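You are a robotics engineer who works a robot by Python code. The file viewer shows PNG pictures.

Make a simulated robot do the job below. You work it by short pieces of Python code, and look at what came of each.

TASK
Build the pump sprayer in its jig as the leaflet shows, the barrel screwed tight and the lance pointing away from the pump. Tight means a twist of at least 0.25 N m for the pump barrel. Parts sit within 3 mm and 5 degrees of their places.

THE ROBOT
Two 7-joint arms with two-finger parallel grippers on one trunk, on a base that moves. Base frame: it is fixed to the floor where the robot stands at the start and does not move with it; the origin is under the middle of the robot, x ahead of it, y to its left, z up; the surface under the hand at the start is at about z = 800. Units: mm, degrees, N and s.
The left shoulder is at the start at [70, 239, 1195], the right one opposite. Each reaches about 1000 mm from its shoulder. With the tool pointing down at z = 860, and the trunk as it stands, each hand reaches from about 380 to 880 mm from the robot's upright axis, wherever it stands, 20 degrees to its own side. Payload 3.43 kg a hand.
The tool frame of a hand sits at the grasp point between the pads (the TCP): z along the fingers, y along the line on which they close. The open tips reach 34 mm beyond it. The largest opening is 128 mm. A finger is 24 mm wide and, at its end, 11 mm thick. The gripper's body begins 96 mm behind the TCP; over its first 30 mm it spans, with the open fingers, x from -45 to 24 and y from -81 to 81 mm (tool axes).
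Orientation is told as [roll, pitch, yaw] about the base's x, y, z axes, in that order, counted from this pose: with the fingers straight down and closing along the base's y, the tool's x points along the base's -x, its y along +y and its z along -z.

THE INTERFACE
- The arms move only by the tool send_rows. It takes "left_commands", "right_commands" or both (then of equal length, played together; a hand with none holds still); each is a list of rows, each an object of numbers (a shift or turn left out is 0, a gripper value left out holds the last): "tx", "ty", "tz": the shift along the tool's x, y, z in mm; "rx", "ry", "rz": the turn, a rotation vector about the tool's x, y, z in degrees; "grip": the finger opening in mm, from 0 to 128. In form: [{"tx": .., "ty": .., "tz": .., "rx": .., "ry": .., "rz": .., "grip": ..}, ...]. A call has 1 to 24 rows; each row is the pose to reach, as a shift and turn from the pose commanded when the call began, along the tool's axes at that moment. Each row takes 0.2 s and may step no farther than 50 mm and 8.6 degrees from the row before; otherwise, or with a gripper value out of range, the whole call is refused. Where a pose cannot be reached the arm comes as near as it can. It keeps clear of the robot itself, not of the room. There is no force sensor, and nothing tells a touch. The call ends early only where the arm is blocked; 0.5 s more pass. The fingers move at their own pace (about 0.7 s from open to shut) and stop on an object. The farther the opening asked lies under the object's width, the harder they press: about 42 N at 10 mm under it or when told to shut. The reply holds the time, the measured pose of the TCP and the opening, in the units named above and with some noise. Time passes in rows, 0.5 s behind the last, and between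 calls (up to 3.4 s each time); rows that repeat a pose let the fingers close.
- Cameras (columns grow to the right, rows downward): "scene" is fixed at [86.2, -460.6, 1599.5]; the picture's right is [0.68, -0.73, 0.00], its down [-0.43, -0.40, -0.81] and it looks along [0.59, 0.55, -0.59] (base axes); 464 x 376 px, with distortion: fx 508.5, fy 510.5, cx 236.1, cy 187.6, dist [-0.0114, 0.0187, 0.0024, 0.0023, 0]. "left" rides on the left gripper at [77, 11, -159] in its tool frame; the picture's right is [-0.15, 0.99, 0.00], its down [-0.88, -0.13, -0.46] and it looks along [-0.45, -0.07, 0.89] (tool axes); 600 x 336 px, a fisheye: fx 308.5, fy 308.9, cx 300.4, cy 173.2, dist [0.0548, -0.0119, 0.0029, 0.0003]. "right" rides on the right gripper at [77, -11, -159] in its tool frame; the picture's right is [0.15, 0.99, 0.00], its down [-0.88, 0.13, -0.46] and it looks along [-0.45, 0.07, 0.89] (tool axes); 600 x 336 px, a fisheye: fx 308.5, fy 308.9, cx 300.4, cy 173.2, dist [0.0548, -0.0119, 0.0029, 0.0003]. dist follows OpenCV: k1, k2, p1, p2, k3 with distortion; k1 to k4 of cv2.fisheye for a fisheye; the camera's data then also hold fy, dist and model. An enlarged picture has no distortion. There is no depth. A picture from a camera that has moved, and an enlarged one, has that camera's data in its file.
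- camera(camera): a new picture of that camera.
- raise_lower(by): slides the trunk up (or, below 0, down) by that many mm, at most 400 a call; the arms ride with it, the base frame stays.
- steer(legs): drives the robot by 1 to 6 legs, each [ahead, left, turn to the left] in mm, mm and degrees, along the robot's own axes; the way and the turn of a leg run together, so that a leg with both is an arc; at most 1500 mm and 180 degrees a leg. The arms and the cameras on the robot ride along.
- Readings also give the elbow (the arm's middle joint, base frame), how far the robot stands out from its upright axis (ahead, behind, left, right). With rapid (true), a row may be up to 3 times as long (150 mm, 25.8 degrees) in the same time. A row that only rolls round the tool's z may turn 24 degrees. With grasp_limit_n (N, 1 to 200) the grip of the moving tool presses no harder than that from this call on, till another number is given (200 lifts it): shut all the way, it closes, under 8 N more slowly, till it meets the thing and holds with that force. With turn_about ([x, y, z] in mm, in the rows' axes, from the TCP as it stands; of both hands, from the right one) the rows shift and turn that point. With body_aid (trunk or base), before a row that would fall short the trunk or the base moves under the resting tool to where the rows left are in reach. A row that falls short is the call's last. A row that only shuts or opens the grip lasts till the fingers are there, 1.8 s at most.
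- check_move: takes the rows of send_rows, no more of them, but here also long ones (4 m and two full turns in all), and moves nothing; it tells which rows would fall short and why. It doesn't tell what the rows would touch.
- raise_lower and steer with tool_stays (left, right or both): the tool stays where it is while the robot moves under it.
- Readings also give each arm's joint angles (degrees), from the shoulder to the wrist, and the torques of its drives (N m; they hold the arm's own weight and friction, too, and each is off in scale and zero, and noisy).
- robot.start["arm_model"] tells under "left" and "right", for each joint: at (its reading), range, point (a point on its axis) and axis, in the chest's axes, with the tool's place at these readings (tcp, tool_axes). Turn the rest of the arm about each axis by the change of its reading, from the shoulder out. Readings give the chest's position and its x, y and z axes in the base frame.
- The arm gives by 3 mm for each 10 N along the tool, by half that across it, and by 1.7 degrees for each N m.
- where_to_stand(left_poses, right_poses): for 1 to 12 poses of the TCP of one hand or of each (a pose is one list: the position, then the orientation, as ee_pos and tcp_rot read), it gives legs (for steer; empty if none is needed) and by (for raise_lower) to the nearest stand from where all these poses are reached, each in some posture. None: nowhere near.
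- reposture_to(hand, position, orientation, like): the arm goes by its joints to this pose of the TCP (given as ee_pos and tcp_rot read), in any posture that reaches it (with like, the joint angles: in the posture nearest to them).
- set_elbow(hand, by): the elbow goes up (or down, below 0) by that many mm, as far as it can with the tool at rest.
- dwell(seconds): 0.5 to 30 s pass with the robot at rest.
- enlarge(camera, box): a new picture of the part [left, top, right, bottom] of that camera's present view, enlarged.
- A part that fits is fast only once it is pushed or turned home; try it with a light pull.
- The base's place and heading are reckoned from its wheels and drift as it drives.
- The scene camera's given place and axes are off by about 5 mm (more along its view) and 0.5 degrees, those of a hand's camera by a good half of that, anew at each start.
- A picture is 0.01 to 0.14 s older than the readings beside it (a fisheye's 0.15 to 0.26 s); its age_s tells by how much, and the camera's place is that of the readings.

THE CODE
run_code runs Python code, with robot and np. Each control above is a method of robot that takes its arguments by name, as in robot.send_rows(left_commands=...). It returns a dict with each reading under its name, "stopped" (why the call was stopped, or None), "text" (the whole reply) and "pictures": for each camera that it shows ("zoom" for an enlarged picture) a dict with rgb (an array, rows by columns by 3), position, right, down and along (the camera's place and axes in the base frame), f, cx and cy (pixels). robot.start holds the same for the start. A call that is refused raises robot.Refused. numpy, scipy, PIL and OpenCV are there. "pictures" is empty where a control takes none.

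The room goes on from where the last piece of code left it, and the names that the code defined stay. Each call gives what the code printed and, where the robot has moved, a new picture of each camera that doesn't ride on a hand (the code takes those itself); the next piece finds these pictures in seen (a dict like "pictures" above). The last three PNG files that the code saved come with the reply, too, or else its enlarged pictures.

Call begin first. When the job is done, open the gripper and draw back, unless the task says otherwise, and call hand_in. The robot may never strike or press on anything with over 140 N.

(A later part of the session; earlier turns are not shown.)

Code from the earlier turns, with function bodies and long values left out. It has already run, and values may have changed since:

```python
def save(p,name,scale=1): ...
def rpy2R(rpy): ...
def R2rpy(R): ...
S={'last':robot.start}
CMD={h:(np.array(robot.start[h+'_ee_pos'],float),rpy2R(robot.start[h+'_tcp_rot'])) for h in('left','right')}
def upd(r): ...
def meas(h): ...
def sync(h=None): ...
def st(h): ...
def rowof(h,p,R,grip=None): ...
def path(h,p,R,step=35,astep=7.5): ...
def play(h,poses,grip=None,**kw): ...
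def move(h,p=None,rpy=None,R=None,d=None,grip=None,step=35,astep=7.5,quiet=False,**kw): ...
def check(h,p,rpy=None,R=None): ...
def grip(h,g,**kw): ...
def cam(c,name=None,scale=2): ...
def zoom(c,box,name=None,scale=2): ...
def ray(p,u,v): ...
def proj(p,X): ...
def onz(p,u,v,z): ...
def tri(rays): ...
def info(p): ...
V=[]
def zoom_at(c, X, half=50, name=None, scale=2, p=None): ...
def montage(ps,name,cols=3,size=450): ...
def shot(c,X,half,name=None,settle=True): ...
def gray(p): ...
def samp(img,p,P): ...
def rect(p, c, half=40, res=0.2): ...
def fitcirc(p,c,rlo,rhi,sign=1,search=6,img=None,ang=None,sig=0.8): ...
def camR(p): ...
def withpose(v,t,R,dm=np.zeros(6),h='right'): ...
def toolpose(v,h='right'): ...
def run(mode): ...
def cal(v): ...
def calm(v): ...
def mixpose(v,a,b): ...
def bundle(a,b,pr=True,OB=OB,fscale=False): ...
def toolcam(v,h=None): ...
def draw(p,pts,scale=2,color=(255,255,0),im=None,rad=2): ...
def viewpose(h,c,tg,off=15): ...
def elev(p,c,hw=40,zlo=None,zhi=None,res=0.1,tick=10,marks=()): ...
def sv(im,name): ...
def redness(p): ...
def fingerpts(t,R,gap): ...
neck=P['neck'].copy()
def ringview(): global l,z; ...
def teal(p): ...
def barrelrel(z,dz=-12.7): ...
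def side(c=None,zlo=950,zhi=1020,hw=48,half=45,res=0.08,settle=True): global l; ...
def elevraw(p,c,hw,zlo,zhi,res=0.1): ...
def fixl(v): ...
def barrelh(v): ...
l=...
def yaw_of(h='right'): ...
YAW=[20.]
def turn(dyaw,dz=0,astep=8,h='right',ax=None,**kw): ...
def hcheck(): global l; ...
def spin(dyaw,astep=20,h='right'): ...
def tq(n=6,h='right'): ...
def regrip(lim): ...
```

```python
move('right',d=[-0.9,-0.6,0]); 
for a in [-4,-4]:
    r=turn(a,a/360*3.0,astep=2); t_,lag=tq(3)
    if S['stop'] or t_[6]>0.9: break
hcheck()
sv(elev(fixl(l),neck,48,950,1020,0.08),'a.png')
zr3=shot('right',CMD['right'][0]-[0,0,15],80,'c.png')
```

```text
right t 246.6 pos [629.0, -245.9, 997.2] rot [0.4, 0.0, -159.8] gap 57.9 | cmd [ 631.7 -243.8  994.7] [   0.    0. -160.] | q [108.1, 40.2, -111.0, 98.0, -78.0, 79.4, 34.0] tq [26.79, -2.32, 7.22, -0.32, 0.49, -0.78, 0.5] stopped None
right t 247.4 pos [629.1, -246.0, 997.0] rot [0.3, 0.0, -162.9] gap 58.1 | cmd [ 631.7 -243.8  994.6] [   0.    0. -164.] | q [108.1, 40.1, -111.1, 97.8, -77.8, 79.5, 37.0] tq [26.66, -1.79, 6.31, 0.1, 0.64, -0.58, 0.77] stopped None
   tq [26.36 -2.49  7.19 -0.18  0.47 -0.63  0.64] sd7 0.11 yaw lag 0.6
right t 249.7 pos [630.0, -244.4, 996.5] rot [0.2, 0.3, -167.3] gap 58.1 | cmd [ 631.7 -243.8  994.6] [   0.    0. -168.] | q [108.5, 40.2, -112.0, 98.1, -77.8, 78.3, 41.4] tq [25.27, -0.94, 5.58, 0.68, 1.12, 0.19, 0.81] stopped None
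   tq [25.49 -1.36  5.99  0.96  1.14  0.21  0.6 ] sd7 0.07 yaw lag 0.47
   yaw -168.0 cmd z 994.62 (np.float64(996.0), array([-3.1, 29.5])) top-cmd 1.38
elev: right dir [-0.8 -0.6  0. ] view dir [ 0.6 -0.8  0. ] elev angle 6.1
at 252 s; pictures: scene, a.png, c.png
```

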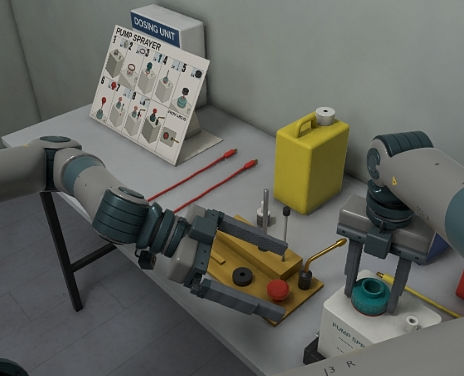

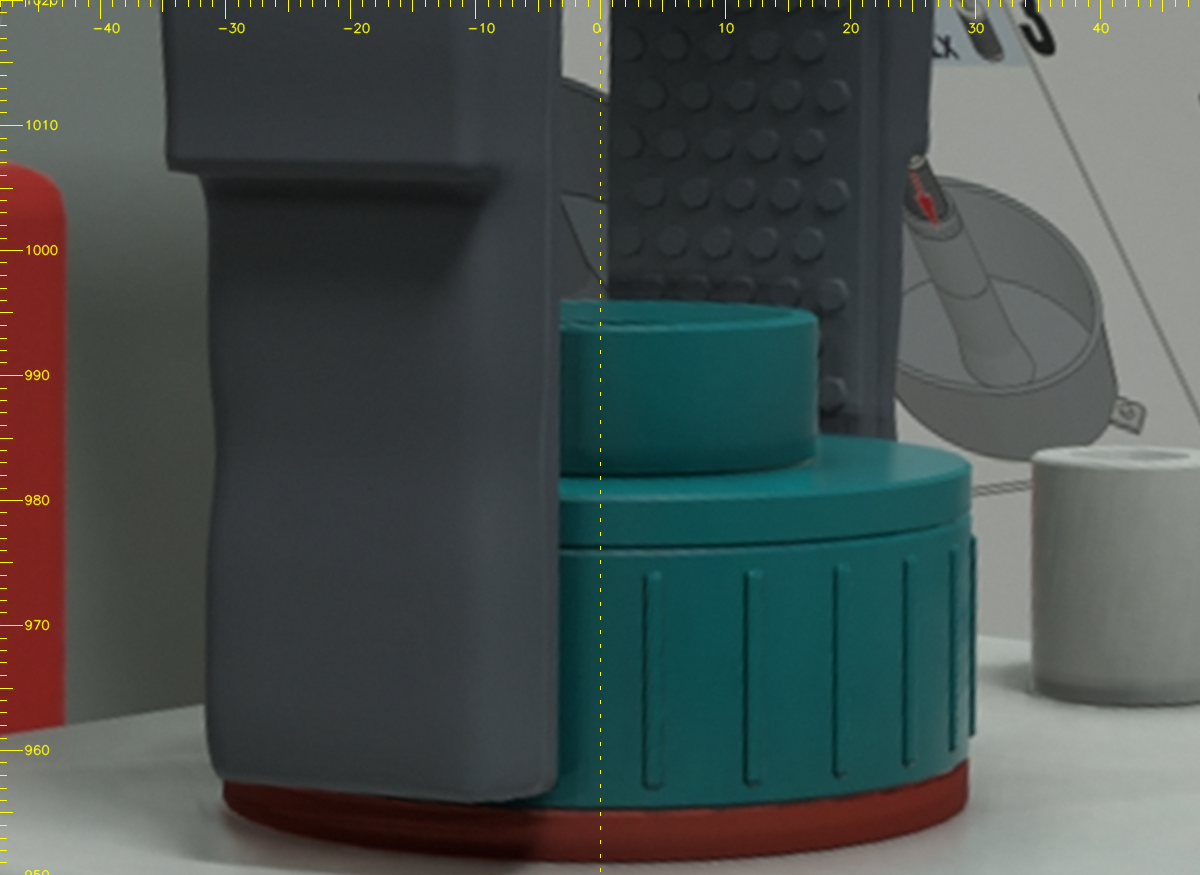

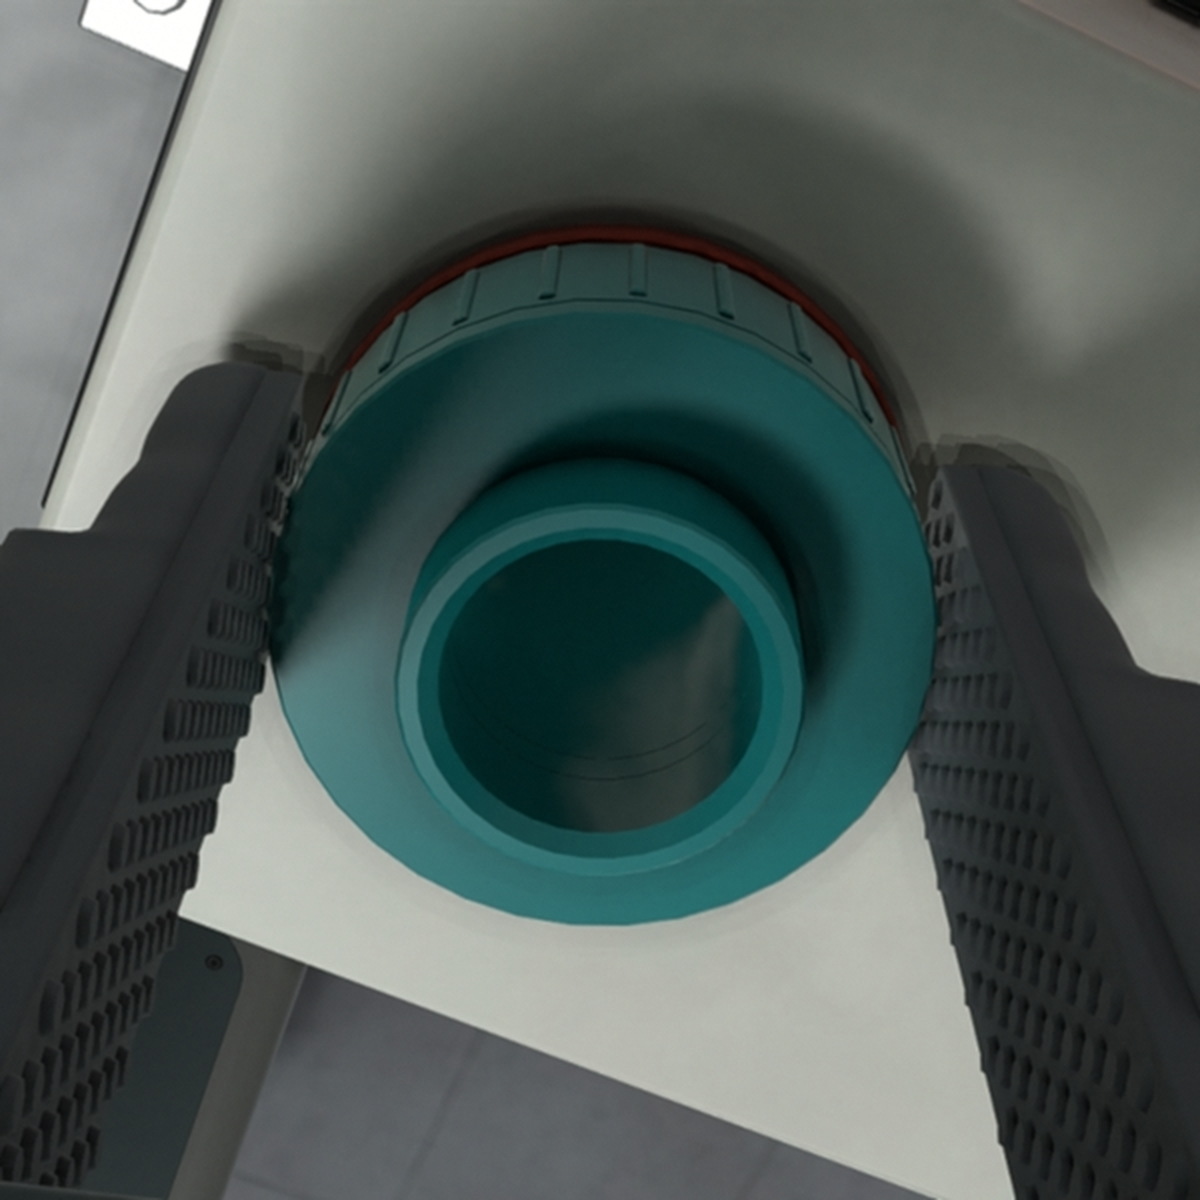

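```python
move('right',d=[0,0,1.0],quiet=True)
grip('right',78)
tq(4)
hcheck(); im1=elev(fixl(l),neck,48,945,1005,0.08)
move('right',d=[0,0,70],step=15)
spin(168)
move('right',[650,-260,1120],rpy=[0,0,0])
hcheck(); im2=elev(fixl(l),neck,48,945,1005,0.08); sv(np.vstack([im1,im2]),'a.png')
z=shot('right',[628,-280,970],85,'b.png'); q=calm(z)
print(fitcirc(q,[626,-321,975.8],3.4,4.4),fitcirc(q,[630,-247,992],12.8,13.6))
q=calm(V[-1]); print('before',fitcirc(q,[626,-321,975.8],3.4,4.4),fitcirc(q,[630,-247,975.8],17.6,18.6))
```

```text
right t 253.3 pos [627.7, -245.2, 996.8] rot [0.0, 0.3, -167.8] gap 77.8 | cmd [ 631.7 -243.8  995.6] [   0.    0. -168.] | q [108.6, 40.3, -112.0, 98.3, -77.6, 78.4, 41.8] tq [26.83, -0.78, 6.57, -0.72, 0.33, 0.39, 0.1] stopped None
   tq [27.17 -1.27  6.66 -0.34  0.19  0.34  0.28] sd7 0.03 yaw lag 0.2
   yaw -168.0 cmd z 995.62 (np.float64(995.4), array([-7. , 29.4])) top-cmd -0.22
elev: right dir [-0.8 -0.6  0. ] view dir [ 0.6 -0.8  0. ] elev angle 6.1
right t 257.4 pos [629.7, -247.3, 1066.6] rot [0.0, 0.2, -167.8] gap 77.8 | cmd [ 631.7 -243.8 1065.6] [   0.    0. -168.] | q [113.4, 40.2, -108.8, 96.2, -73.1, 84.8, 40.1] tq [27.4, -1.85, 6.82, -0.85, 0.19, 0.43, 0.22] stopped None
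right t 260.5 pos [629.6, -246.5, 1067.4] rot [0.2, -0.1, -0.1] gap 77.8 | cmd [ 631.7 -243.8 1065.6] [-0.  0. -0.] | q [104.7, 41.6, -95.6, 96.0, -78.8, 92.7, -125.7] tq [27.67, -1.35, 7.22, -0.15, 0.4, 0.4, 0.24] stopped None
right t 261.5 pos [647.9, -262.8, 1120.5] rot [0.3, -0.1, -0.1] gap 77.8 | cmd [ 650. -260. 1120.] [-0.  0.  0.] | q [109.7, 40.3, -95.5, 88.7, -75.3, 97.1, -131.2] tq [28.82, -1.37, 6.55, 0.07, 0.17, 0.45, 0.25] stopped None
   yaw 0.0 cmd z 1120.0 (np.float64(995.4), array([-28.1,  29.3])) top-cmd -124.6
elev: right dir [-0.8 -0.6  0. ] view dir [ 0.6 -0.8  0. ] elev angle 6.1
(array([ 626.49055042, -321.30633814,  975.8       ]), np.float64(3.9040903975140395), 0.01074063551477189) (array([ 631.01032015, -248.22686045,  992.        ]), np.float64(13.295296806977648), 0.020375247417812936)
before (array([ 627.09704549, -319.63439466,  975.8       ]), np.float64(3.928398032918982), 0.011453089776230385) (array([ 631.12640515, -246.26743308,  975.8       ]), np.float64(18.00616289412008), 0.010248047775412772)
at 262 s; pictures: scene, a.png, b.png
```

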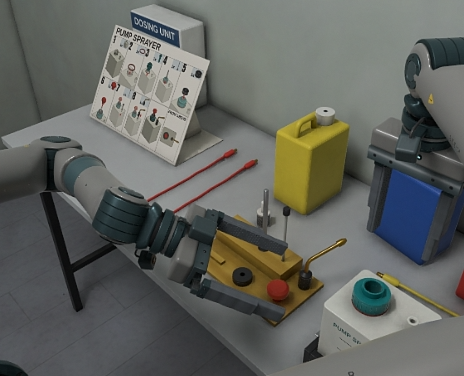

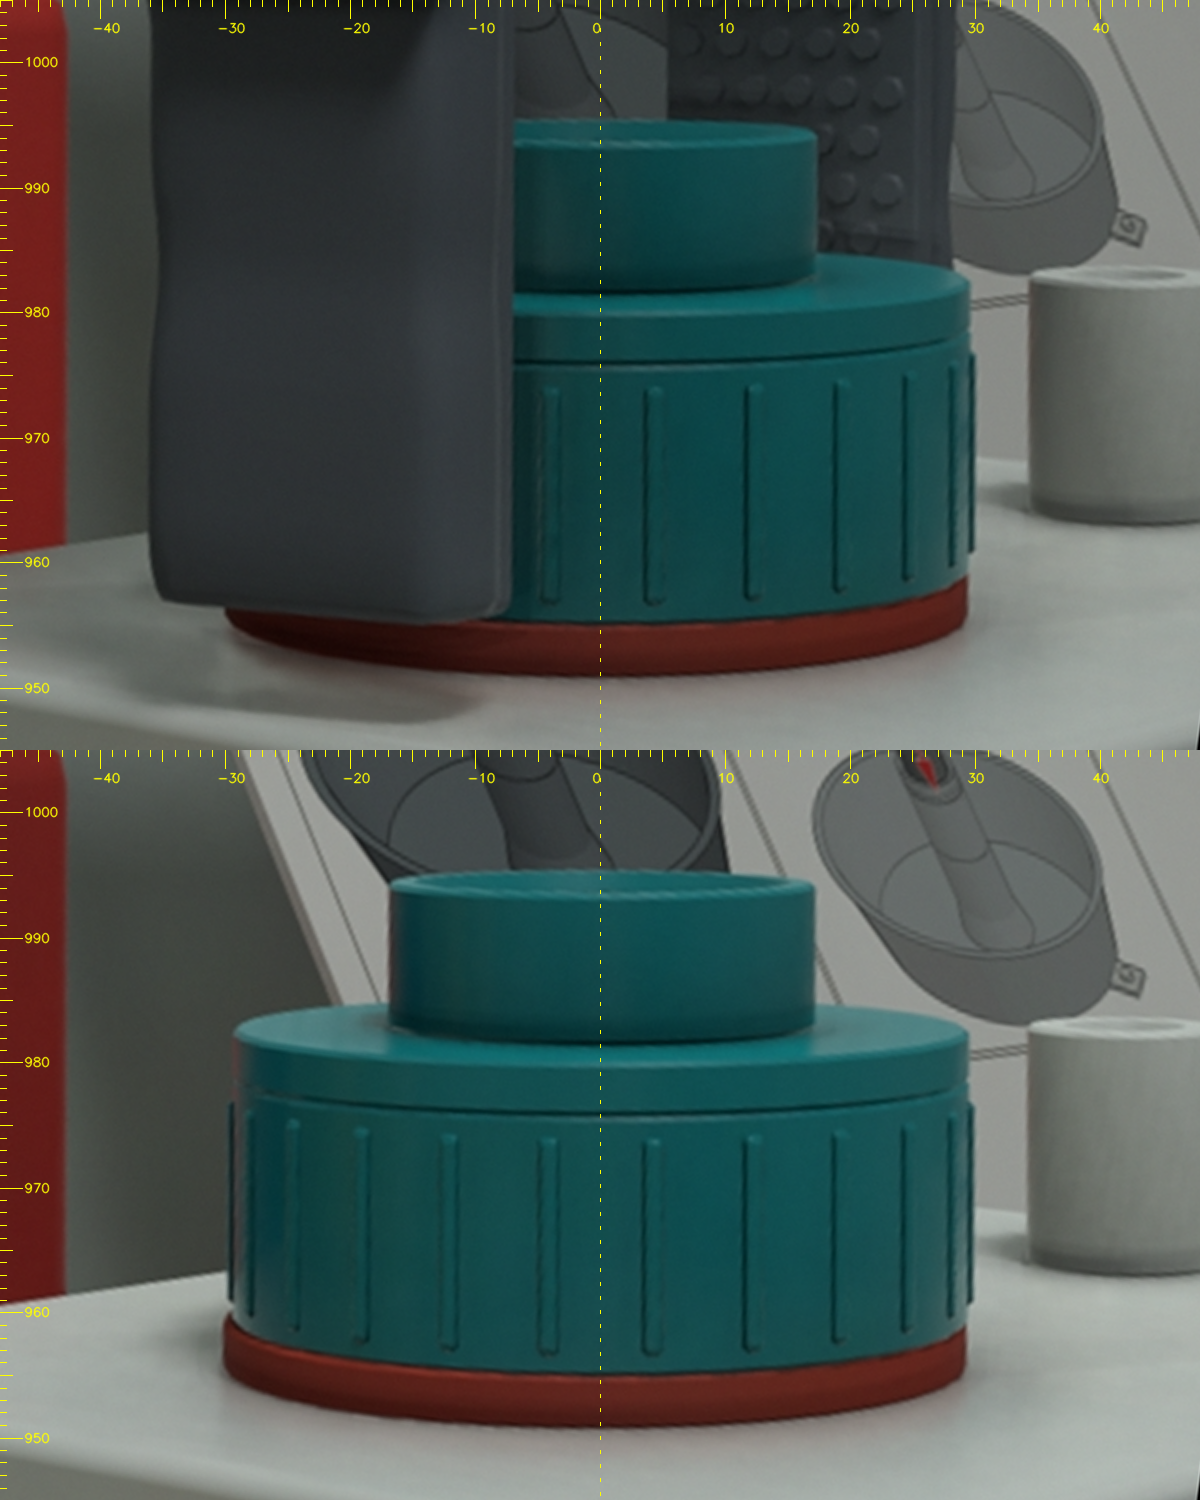

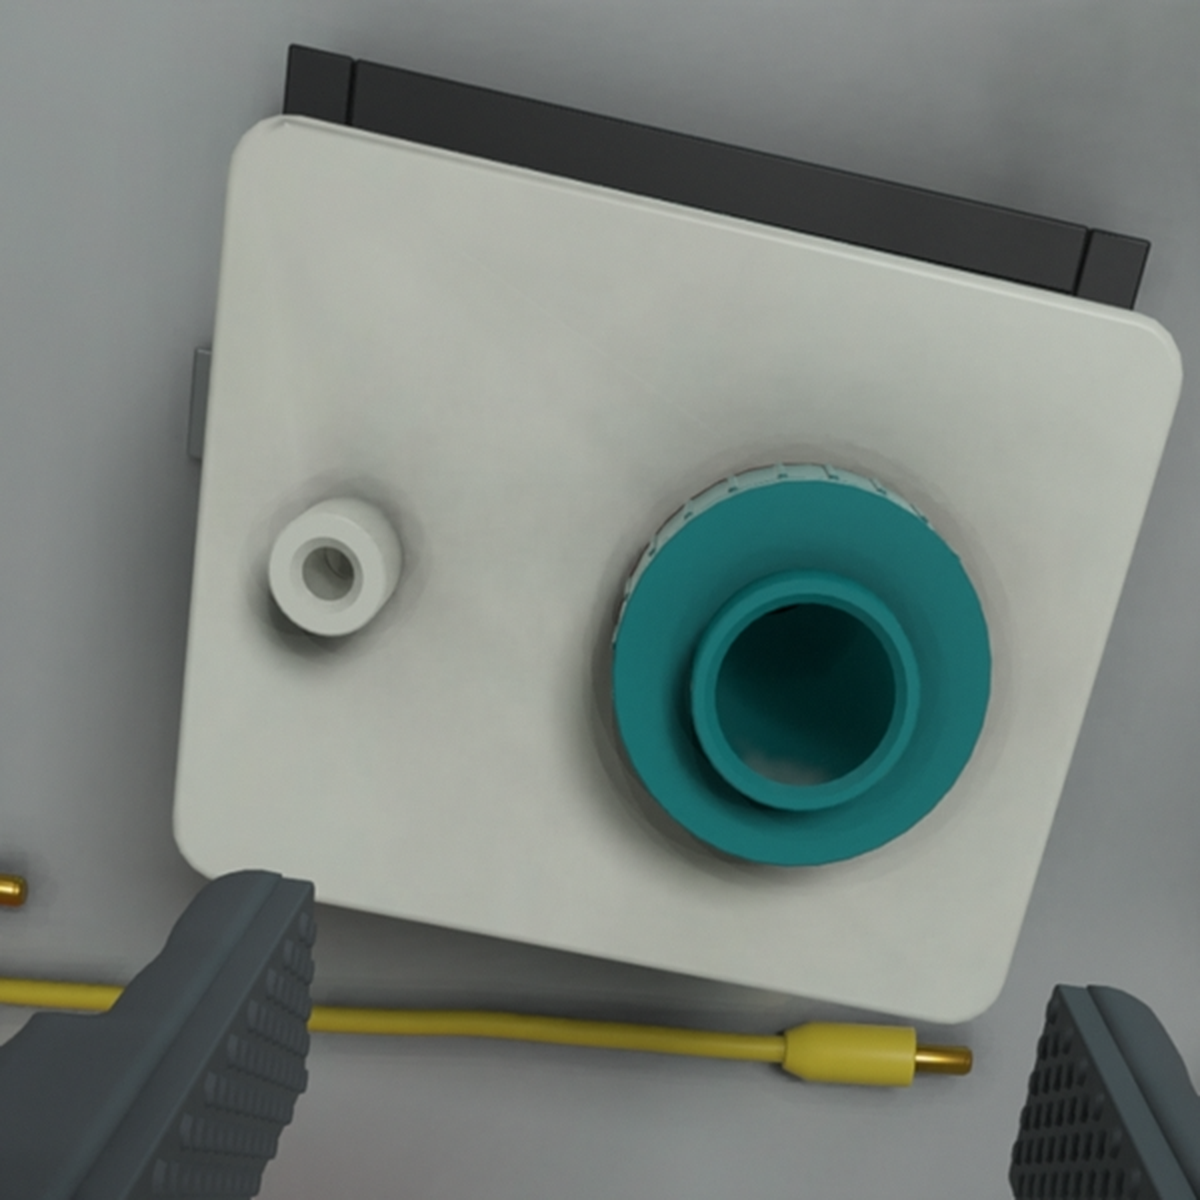

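```python
move('right',[680,40,1110],rpy=[0,0,0],grip=34)
move('right',[708.5,41.5,1060],step=15)
z=shot('right',[707,40,940],50,'a.png'); q=calm(z); t,R=toolpose(z)
a=fitcirc(q,[707,40,994],3.2,4.2,-1,search=3); print(a,'rel',np.round(a[0]-t,2))
b=fitcirc(q,[707,40,839.5],12,14,1,search=4,ang=180+np.arange(-120,121,4)); print(b,'rel',np.round(b[0]-t,2))
sv(rect(q,[707,40,994],15,0.04),'b.png')
```

```text
right t 265.1 pos [677.3, 39.0, 1110.2] rot [0.2, -0.1, 0.1] gap 34.0 | cmd [ 680.   40. 1110.] [ 0.  0. -0.] | q [106.8, 4.3, -94.3, 65.6, -73.7, 94.0, -118.8] tq [32.67, 3.07, 5.27, -1.32, 0.26, 0.34, 0.27] stopped None
right t 266.8 pos [707.1, 40.9, 1060.4] rot [-0.1, 0.0, 0.0] gap 34.0 | cmd [ 708.5   41.5 1060. ] [ 0.  0. -0.] | q [102.5, 2.3, -96.1, 59.7, -76.7, 91.5, -123.2] tq [33.89, 3.98, 5.66, 0.96, 0.29, 0.41, 0.31] stopped None
(array([705.51884935,  39.15281342, 994.        ]), np.float64(3.582849244609378), 0.1012643252966896) rel [ -0.02   1.18 -66.2 ]
(array([706.02593047,  39.6622877 , 839.5       ]), np.float64(13.494800801553), 0.048797905760144644) rel [   0.49    1.69 -220.7 ]
at 267 s; pictures: scene, a.png, b.png
```

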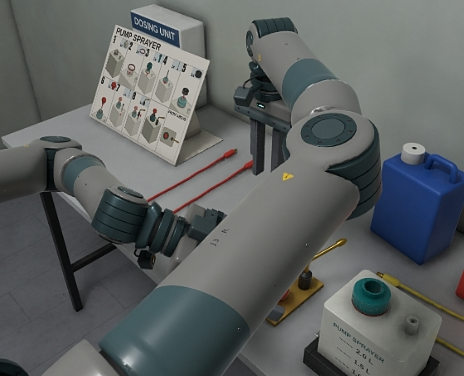

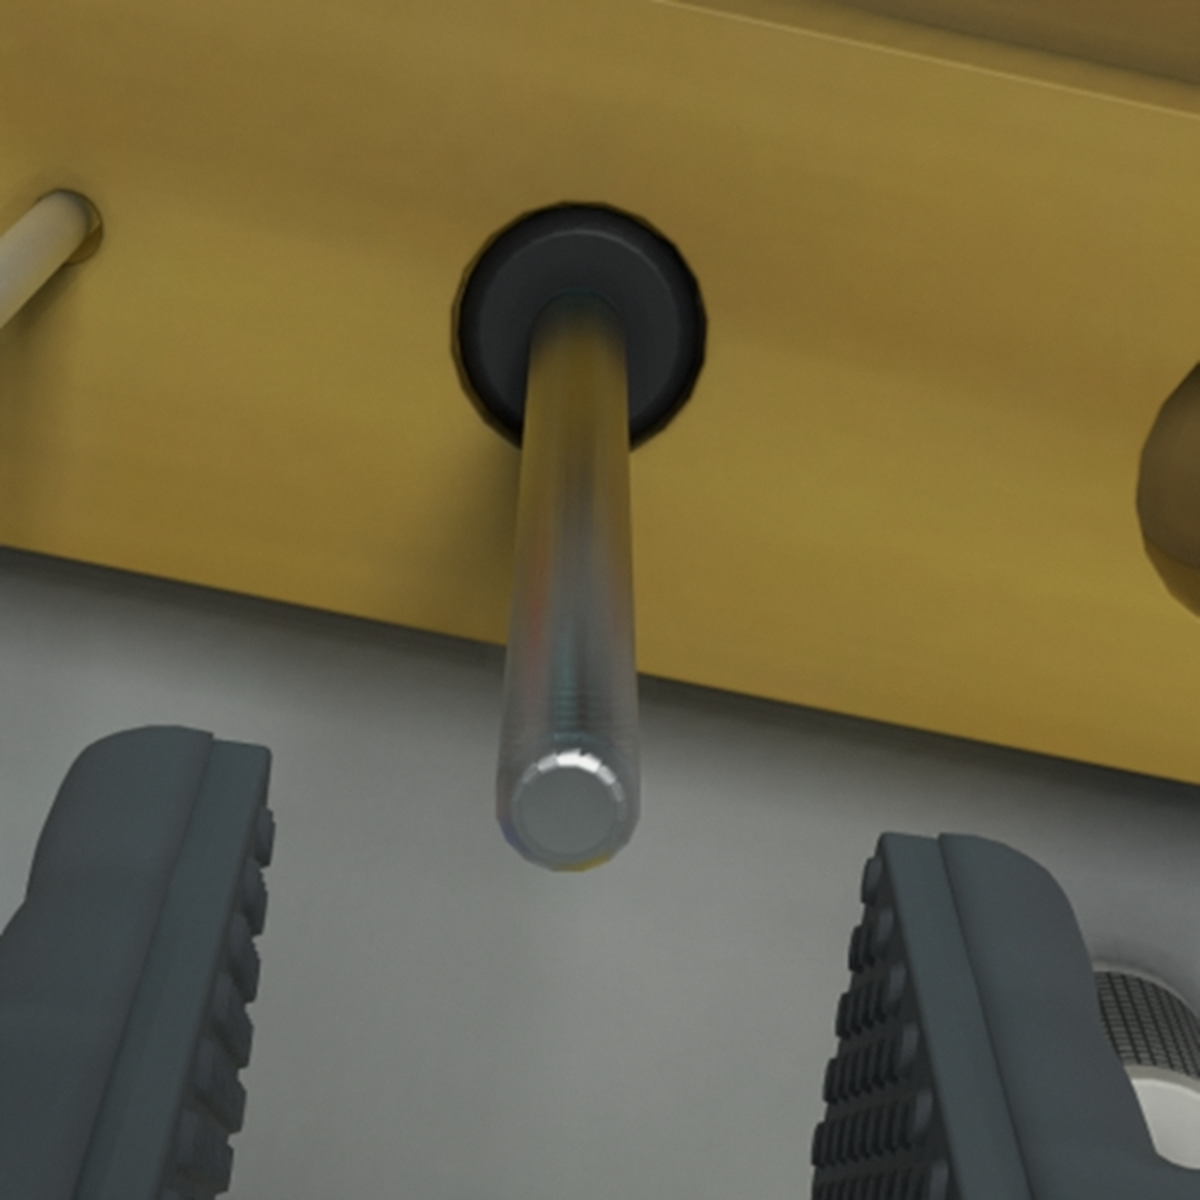

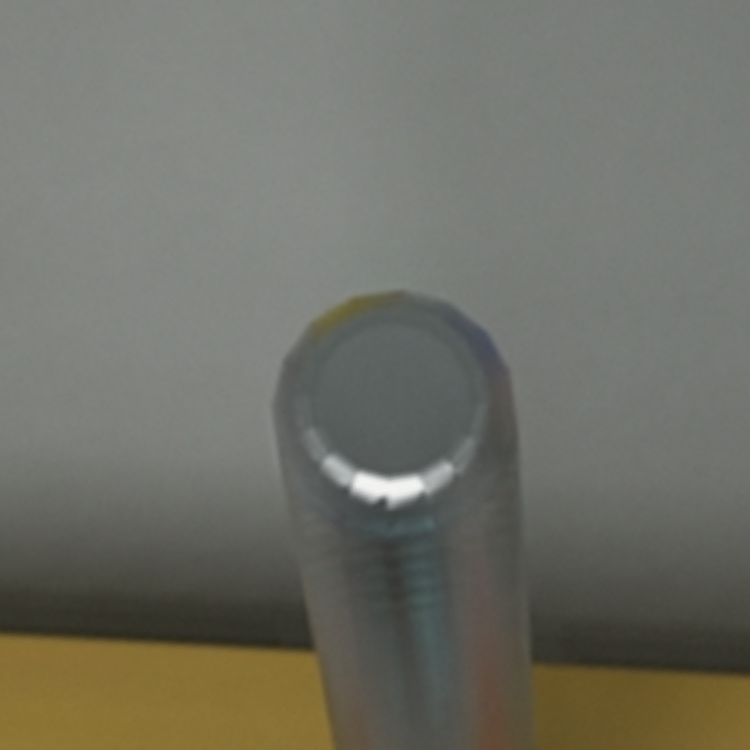

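```python
move('right',d=[0.5,0.9,-57],step=12)
z=shot('right',[707,40,950],70,'a.png'); q=calm(z); t,R=toolpose(z)
b=fitcirc(q,[707,40,839.5],12,14,1,search=4,ang=180+np.arange(-120,121,4)); print(b,'rel',np.round(b[0]-t,2),t)
sv(rect(q,[t[0],t[1],994],15,0.04),'b.png')
```

```text
right t 269.0 pos [706.3, 39.8, 1004.1] rot [-0.1, 0.0, 0.0] gap 34.0 | cmd [ 709.    42.4 1003. ] [ 0.  0. -0.] | q [98.3, 2.8, -97.7, 61.6, -79.5, 87.5, -122.0] tq [32.69, 2.03, 5.29, 0.24, 0.15, 0.18, 0.12] stopped None
(array([707.39008219,  39.77220666, 839.5       ]), np.float64(13.511781641548513), 0.03782829207232652) rel [  -0.21    0.61 -164.2 ] [ 707.59859404   39.16029865 1003.69550321]
at 269 s; pictures: scene, a.png, b.png
```

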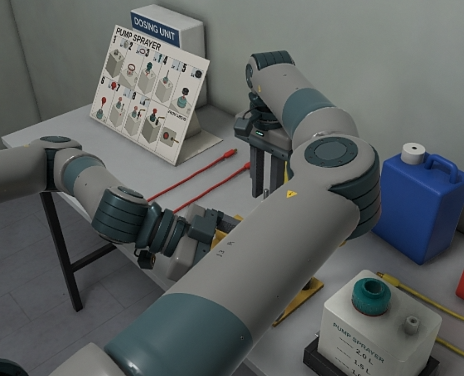

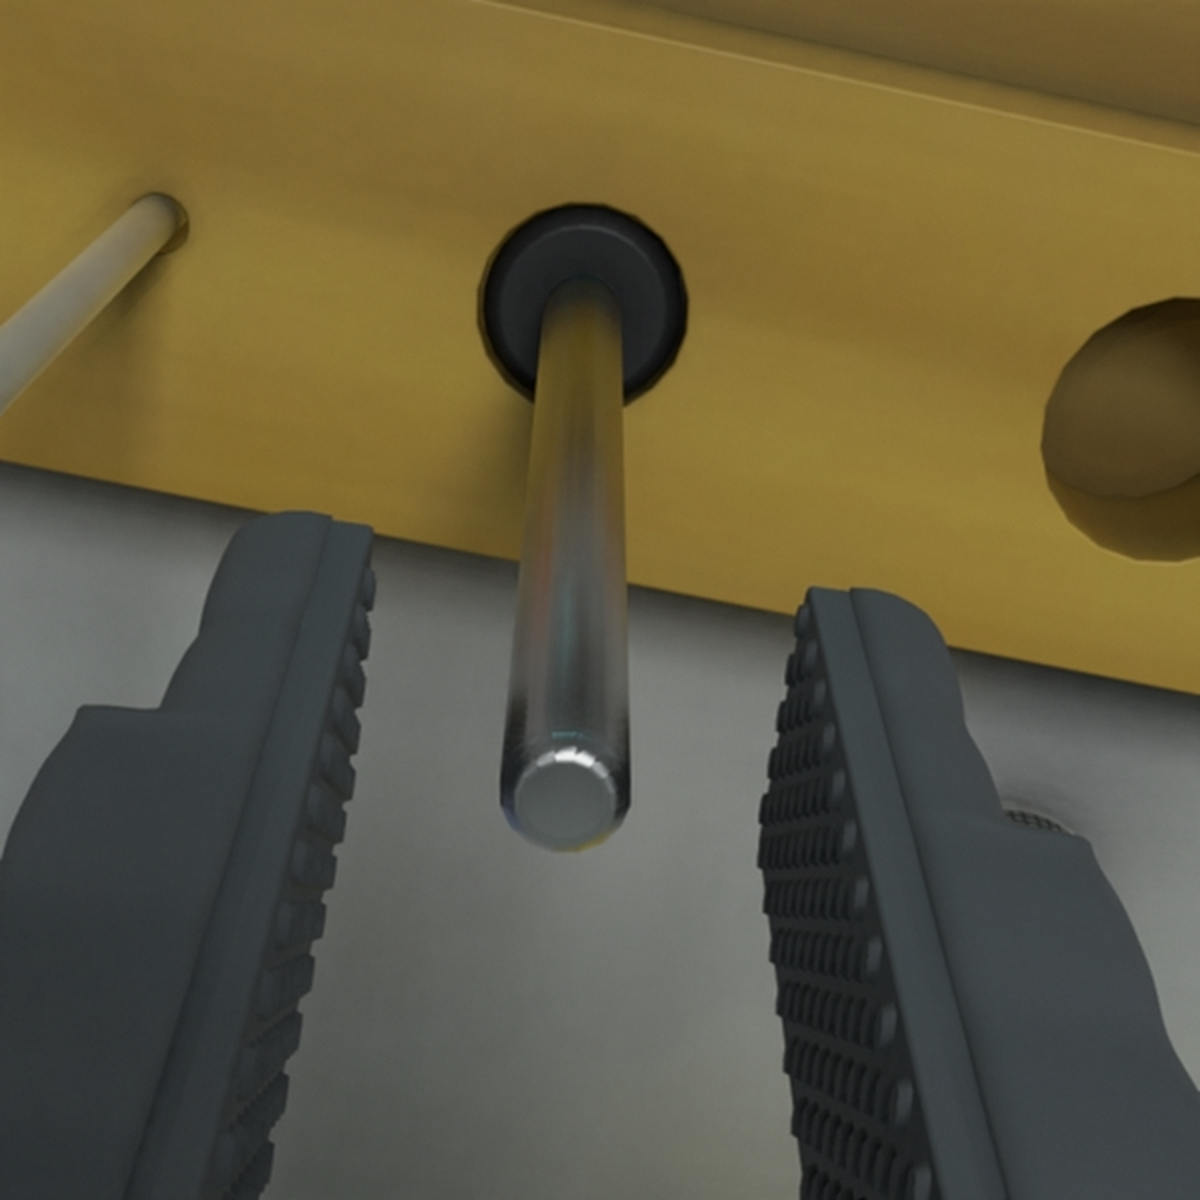

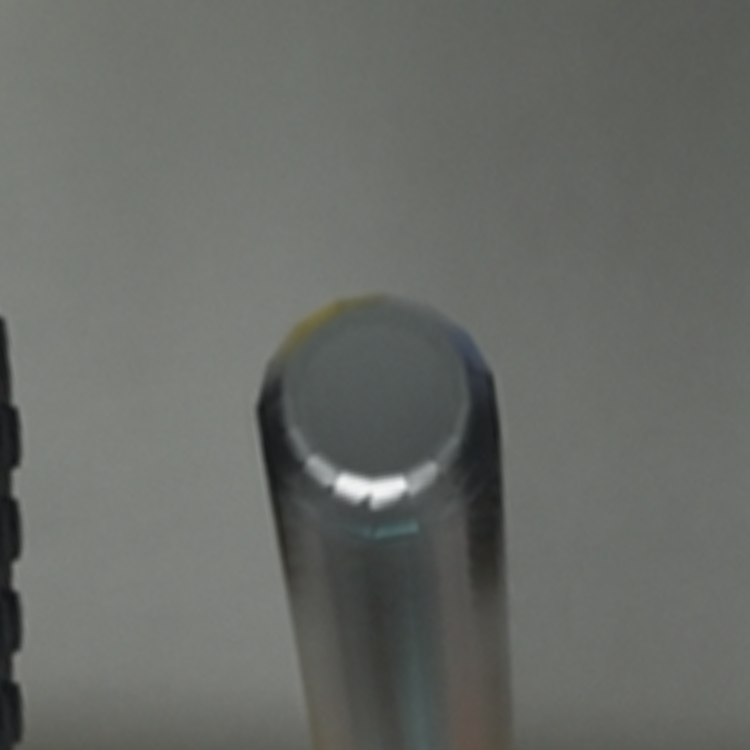

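```python
grip('right',0,grasp_limit_n=30)
upd(robot.dwell(seconds=0.7)); st('right')
move('right',d=[0,0,55],step=6)
z=shot('right',CMD['right'][0]-[0,0,90],60,'a.png')
```

```text
right t 271.3 pos [705.9, 41.1, 1004.0] rot [0.0, 0.0, 0.0] gap 8.3 | cmd [ 709.    42.4 1003. ] [ 0.  0. -0.] | q [98.3, 2.8, -97.7, 61.6, -79.5, 87.5, -122.0] tq [33.61, 2.76, 5.75, 0.0, 0.21, 0.45, 0.09] stopped None
right t 272.0 pos [706.2, 41.1, 1004.0] rot [0.0, 0.0, 0.0] gap 8.3 | cmd [ 709.    42.4 1003. ] [ 0.  0. -0.] | q [98.3, 2.8, -97.7, 61.4, -79.5, 87.5, -122.1] tq [33.15, 2.3, 5.76, -0.06, 0.14, 0.29, 0.25] stopped None
right t 274.4 pos [707.8, 42.0, 1057.3] rot [0.0, 0.0, 0.0] gap 8.3 | cmd [ 709.    42.4 1058. ] [ 0.  0. -0.] | q [102.0, 2.1, -95.6, 59.2, -77.3, 91.6, -123.3] tq [34.36, 2.2, 6.15, -0.93, 0.33, 0.54, 0.24] stopped None
at 275 s; pictures: scene, a.png
```

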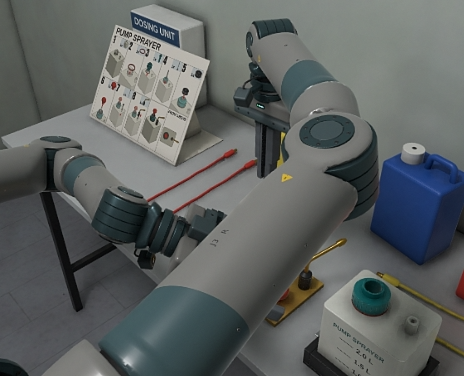

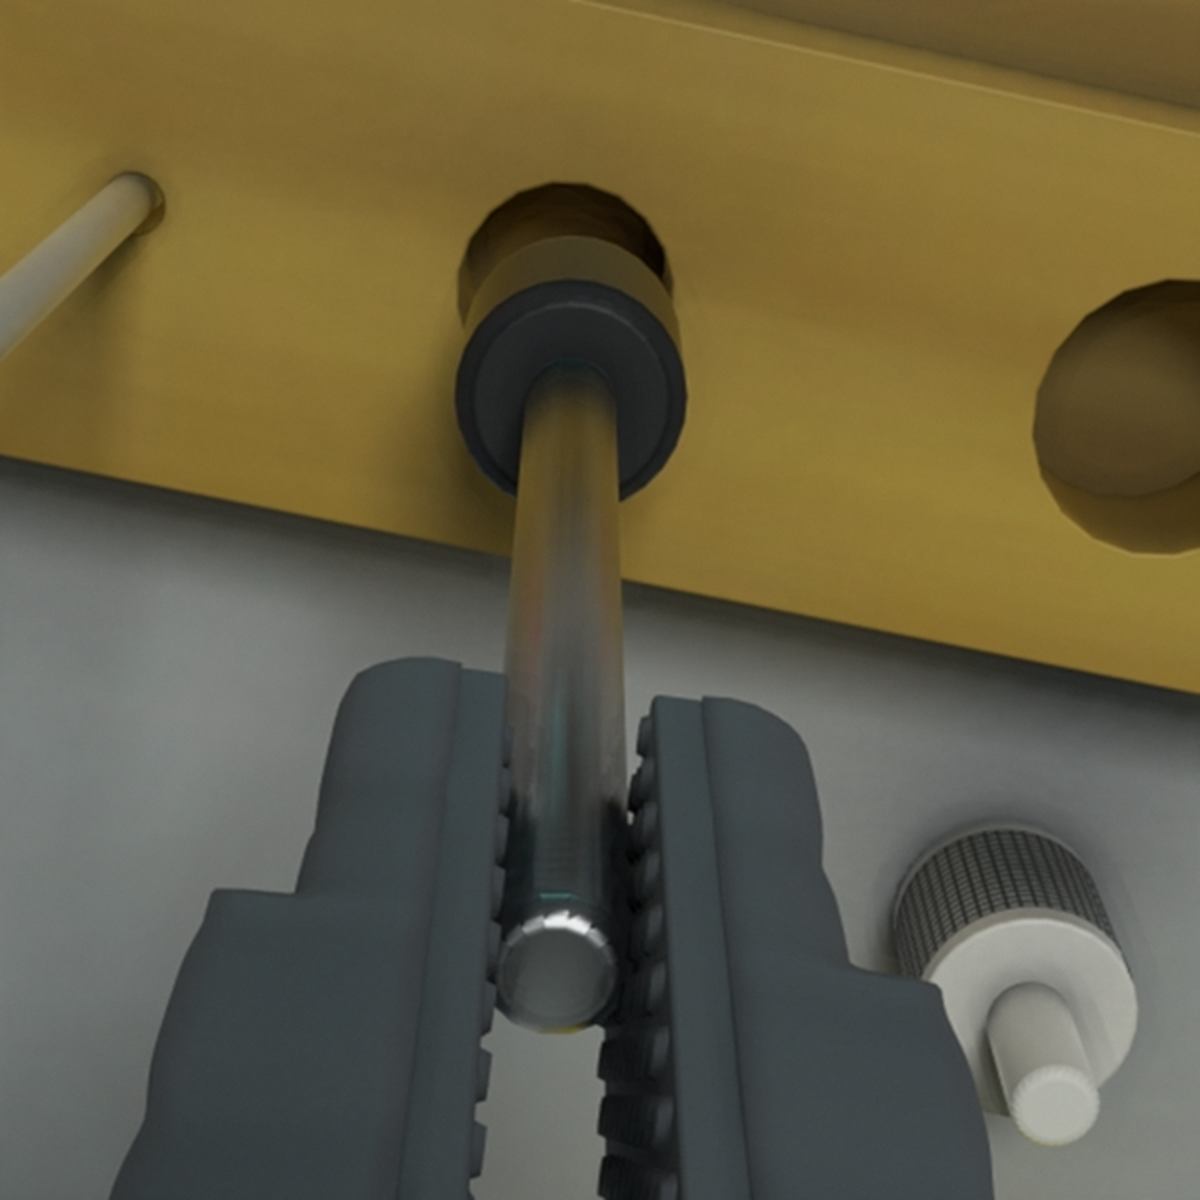

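```python
move('right',[665,42,1130],step=15)
move('right',[660,42,1222],step=20)
move('right',[660,-200,1222],step=22)
move('right',[632,-245,1215],rpy=[0,0,25],step=15,astep=5)
l=shot('left',neck+[0,0,60],60)
sv(elev(fixl(l),neck,40,975,1095,0.11),'a.png')
z=shot('right',neck+[0,0,45],40,'b.png',settle=False)
```

```text
right t 276.6 pos [662.4, 40.3, 1129.2] rot [0.0, 0.0, 0.0] gap 8.3 | cmd [ 665.   42. 1130.] [ 0.  0. -0.] | q [108.4, 5.1, -93.4, 68.2, -72.6, 95.0, -116.6] tq [32.53, 3.49, 6.5, -0.95, 0.27, 0.35, 0.21] stopped None
right t 278.2 pos [657.2, 41.1, 1223.9] rot [0.0, 0.1, 0.0] gap 8.3 | cmd [ 660.   42. 1222.] [ 0.  0. -0.] | q [114.6, 2.4, -89.9, 59.5, -69.2, 103.1, -120.5] tq [31.85, 4.57, 4.99, -1.24, 0.16, 0.38, 0.22] stopped None
right t 281.0 pos [658.1, -202.7, 1222.5] rot [0.1, 0.0, 0.0] gap 8.3 | cmd [ 660. -200. 1222.] [ 0.  0. -0.] | q [117.0, 30.1, -94.3, 77.2, -69.2, 103.8, -131.3] tq [30.36, -0.67, 5.52, -1.08, 0.09, 0.48, 0.25] stopped None
right t 283.5 pos [631.1, -246.5, 1214.8] rot [0.2, 0.0, 24.6] gap 8.3 | cmd [ 632. -245. 1215.] [ 0.  0. 25.] | q [116.2, 37.3, -92.0, 84.9, -70.1, 105.2, -154.7] tq [26.7, -3.08, 5.92, -1.51, 0.16, 0.39, 0.36] stopped None
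elev: right dir [-0.8 -0.6  0. ] view dir [ 0.6 -0.8  0. ] elev angle 6.1
at 284 s; pictures: scene, a.png, b.png
```

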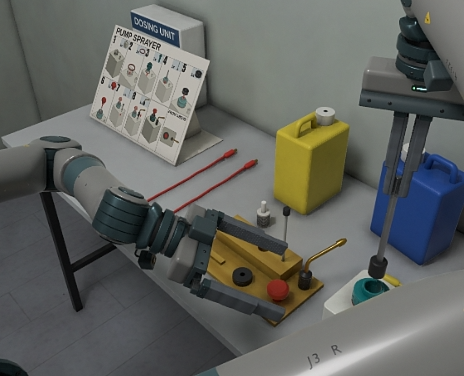

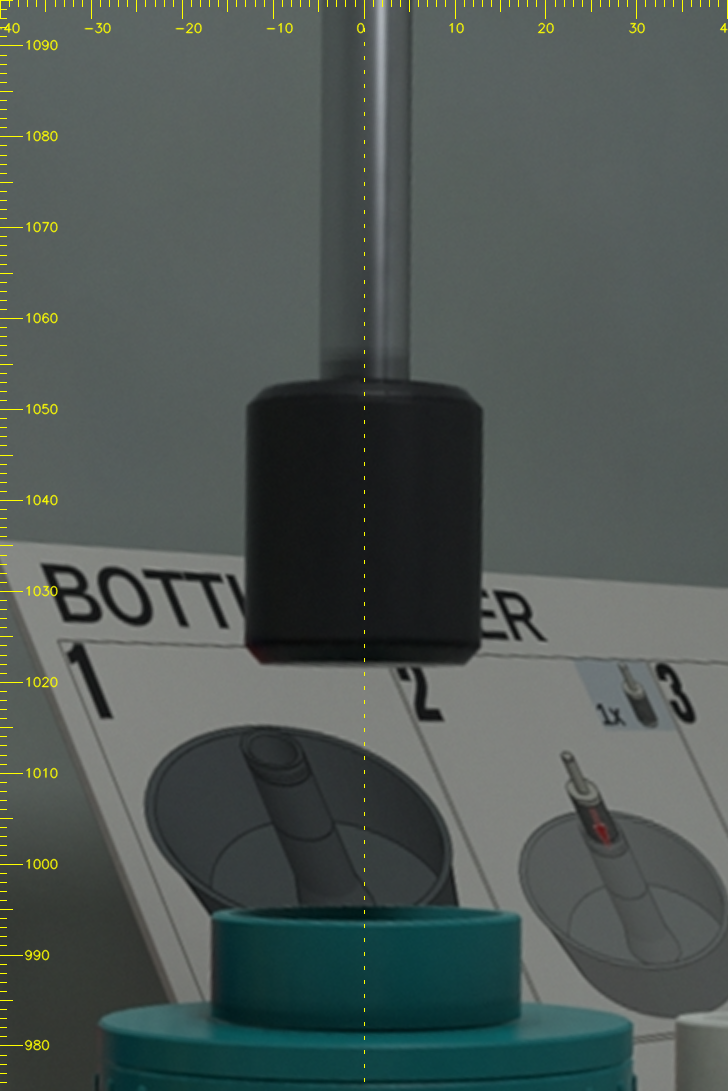

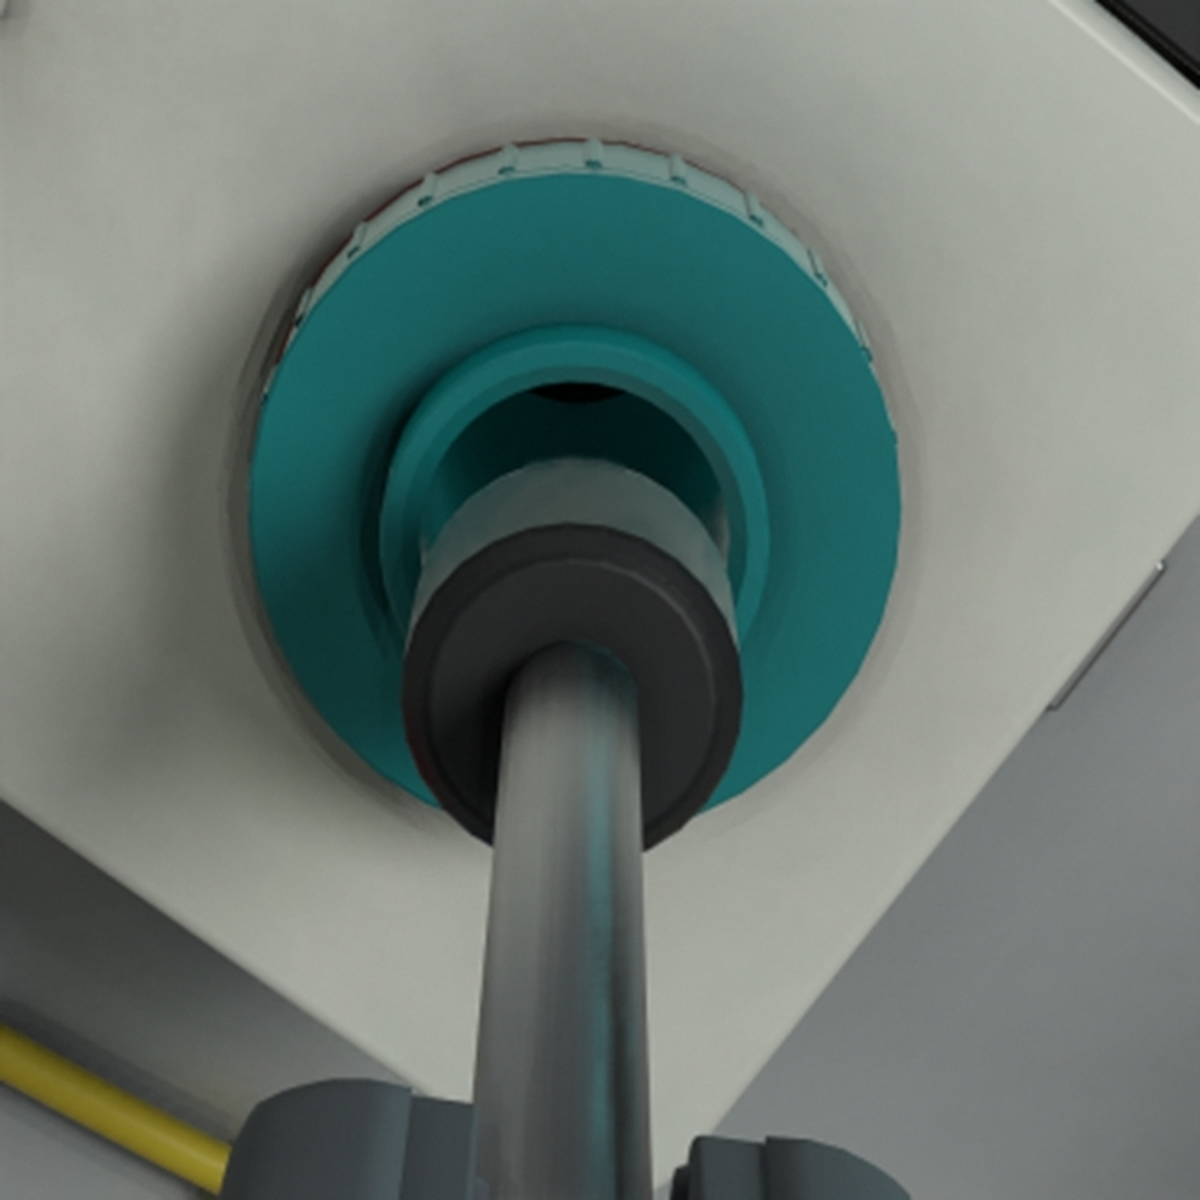

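```python
move('right',d=[0,0,-25.5],step=6)
l=shot('left',neck+[0,0,30],32)
sv(elev(fixl(l),neck,30,980,1035,0.06),'a.png')
z=shot('right',neck+[0,0,28],28,'b.png',settle=False); q=calm(z); t,R=toolpose(z)
a=fitcirc(q,[t[0],t[1],1023.5],12.4,13.2,1,search=3,ang=25+180+np.arange(-140,141,4)); print('piston top',a,t)
b=fitcirc(q,[t[0],t[1],981.7],28.2,29,-1,img=teal(z),search=3,ang=25+180+np.r_[np.arange(-130,-60,3),np.arange(60,130,3)]); print('collar',b)
c=fitcirc(q,[t[0],t[1],993.5],16.2,17,-1,search=3,ang=25+180+np.r_[np.arange(-100,101,3)]); print('boss',c)
lat=np.array([-np.sin(np.radians(25)),np.cos(np.radians(25)),0]); print((b[0]-a[0])@lat,(c[0]-a[0])@lat)
```

```text
right t 285.6 pos [629.9, -246.6, 1190.4] rot [0.1, 0.0, 25.1] gap 8.3 | cmd [ 632.  -245.  1189.5] [ 0.  0. 25.] | q [114.8, 38.3, -93.3, 87.4, -70.8, 102.6, -154.4] tq [27.22, -2.03, 5.8, -0.21, 0.31, 0.35, 0.24] stopped None
elev: right dir [-0.8 -0.6  0. ] view dir [ 0.6 -0.8  0. ] elev angle 6.1
piston top (array([ 630.640516  , -247.03162733, 1023.5       ]), np.float64(12.790148546891547), 0.03602709674952642) [ 631.1776076  -248.37676426 1189.31063512]
collar (array([ 630.77163094, -247.37634188,  981.7       ]), np.float64(28.866861379630812), 0.030660781162776374)
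boss (array([ 629.80502515, -247.98702183,  993.5       ]), np.float64(16.717791973415494), 0.08482567962633425)
-0.36782905396372556 -0.5127877881049909
at 286 s; pictures: scene, a.png, b.png
```

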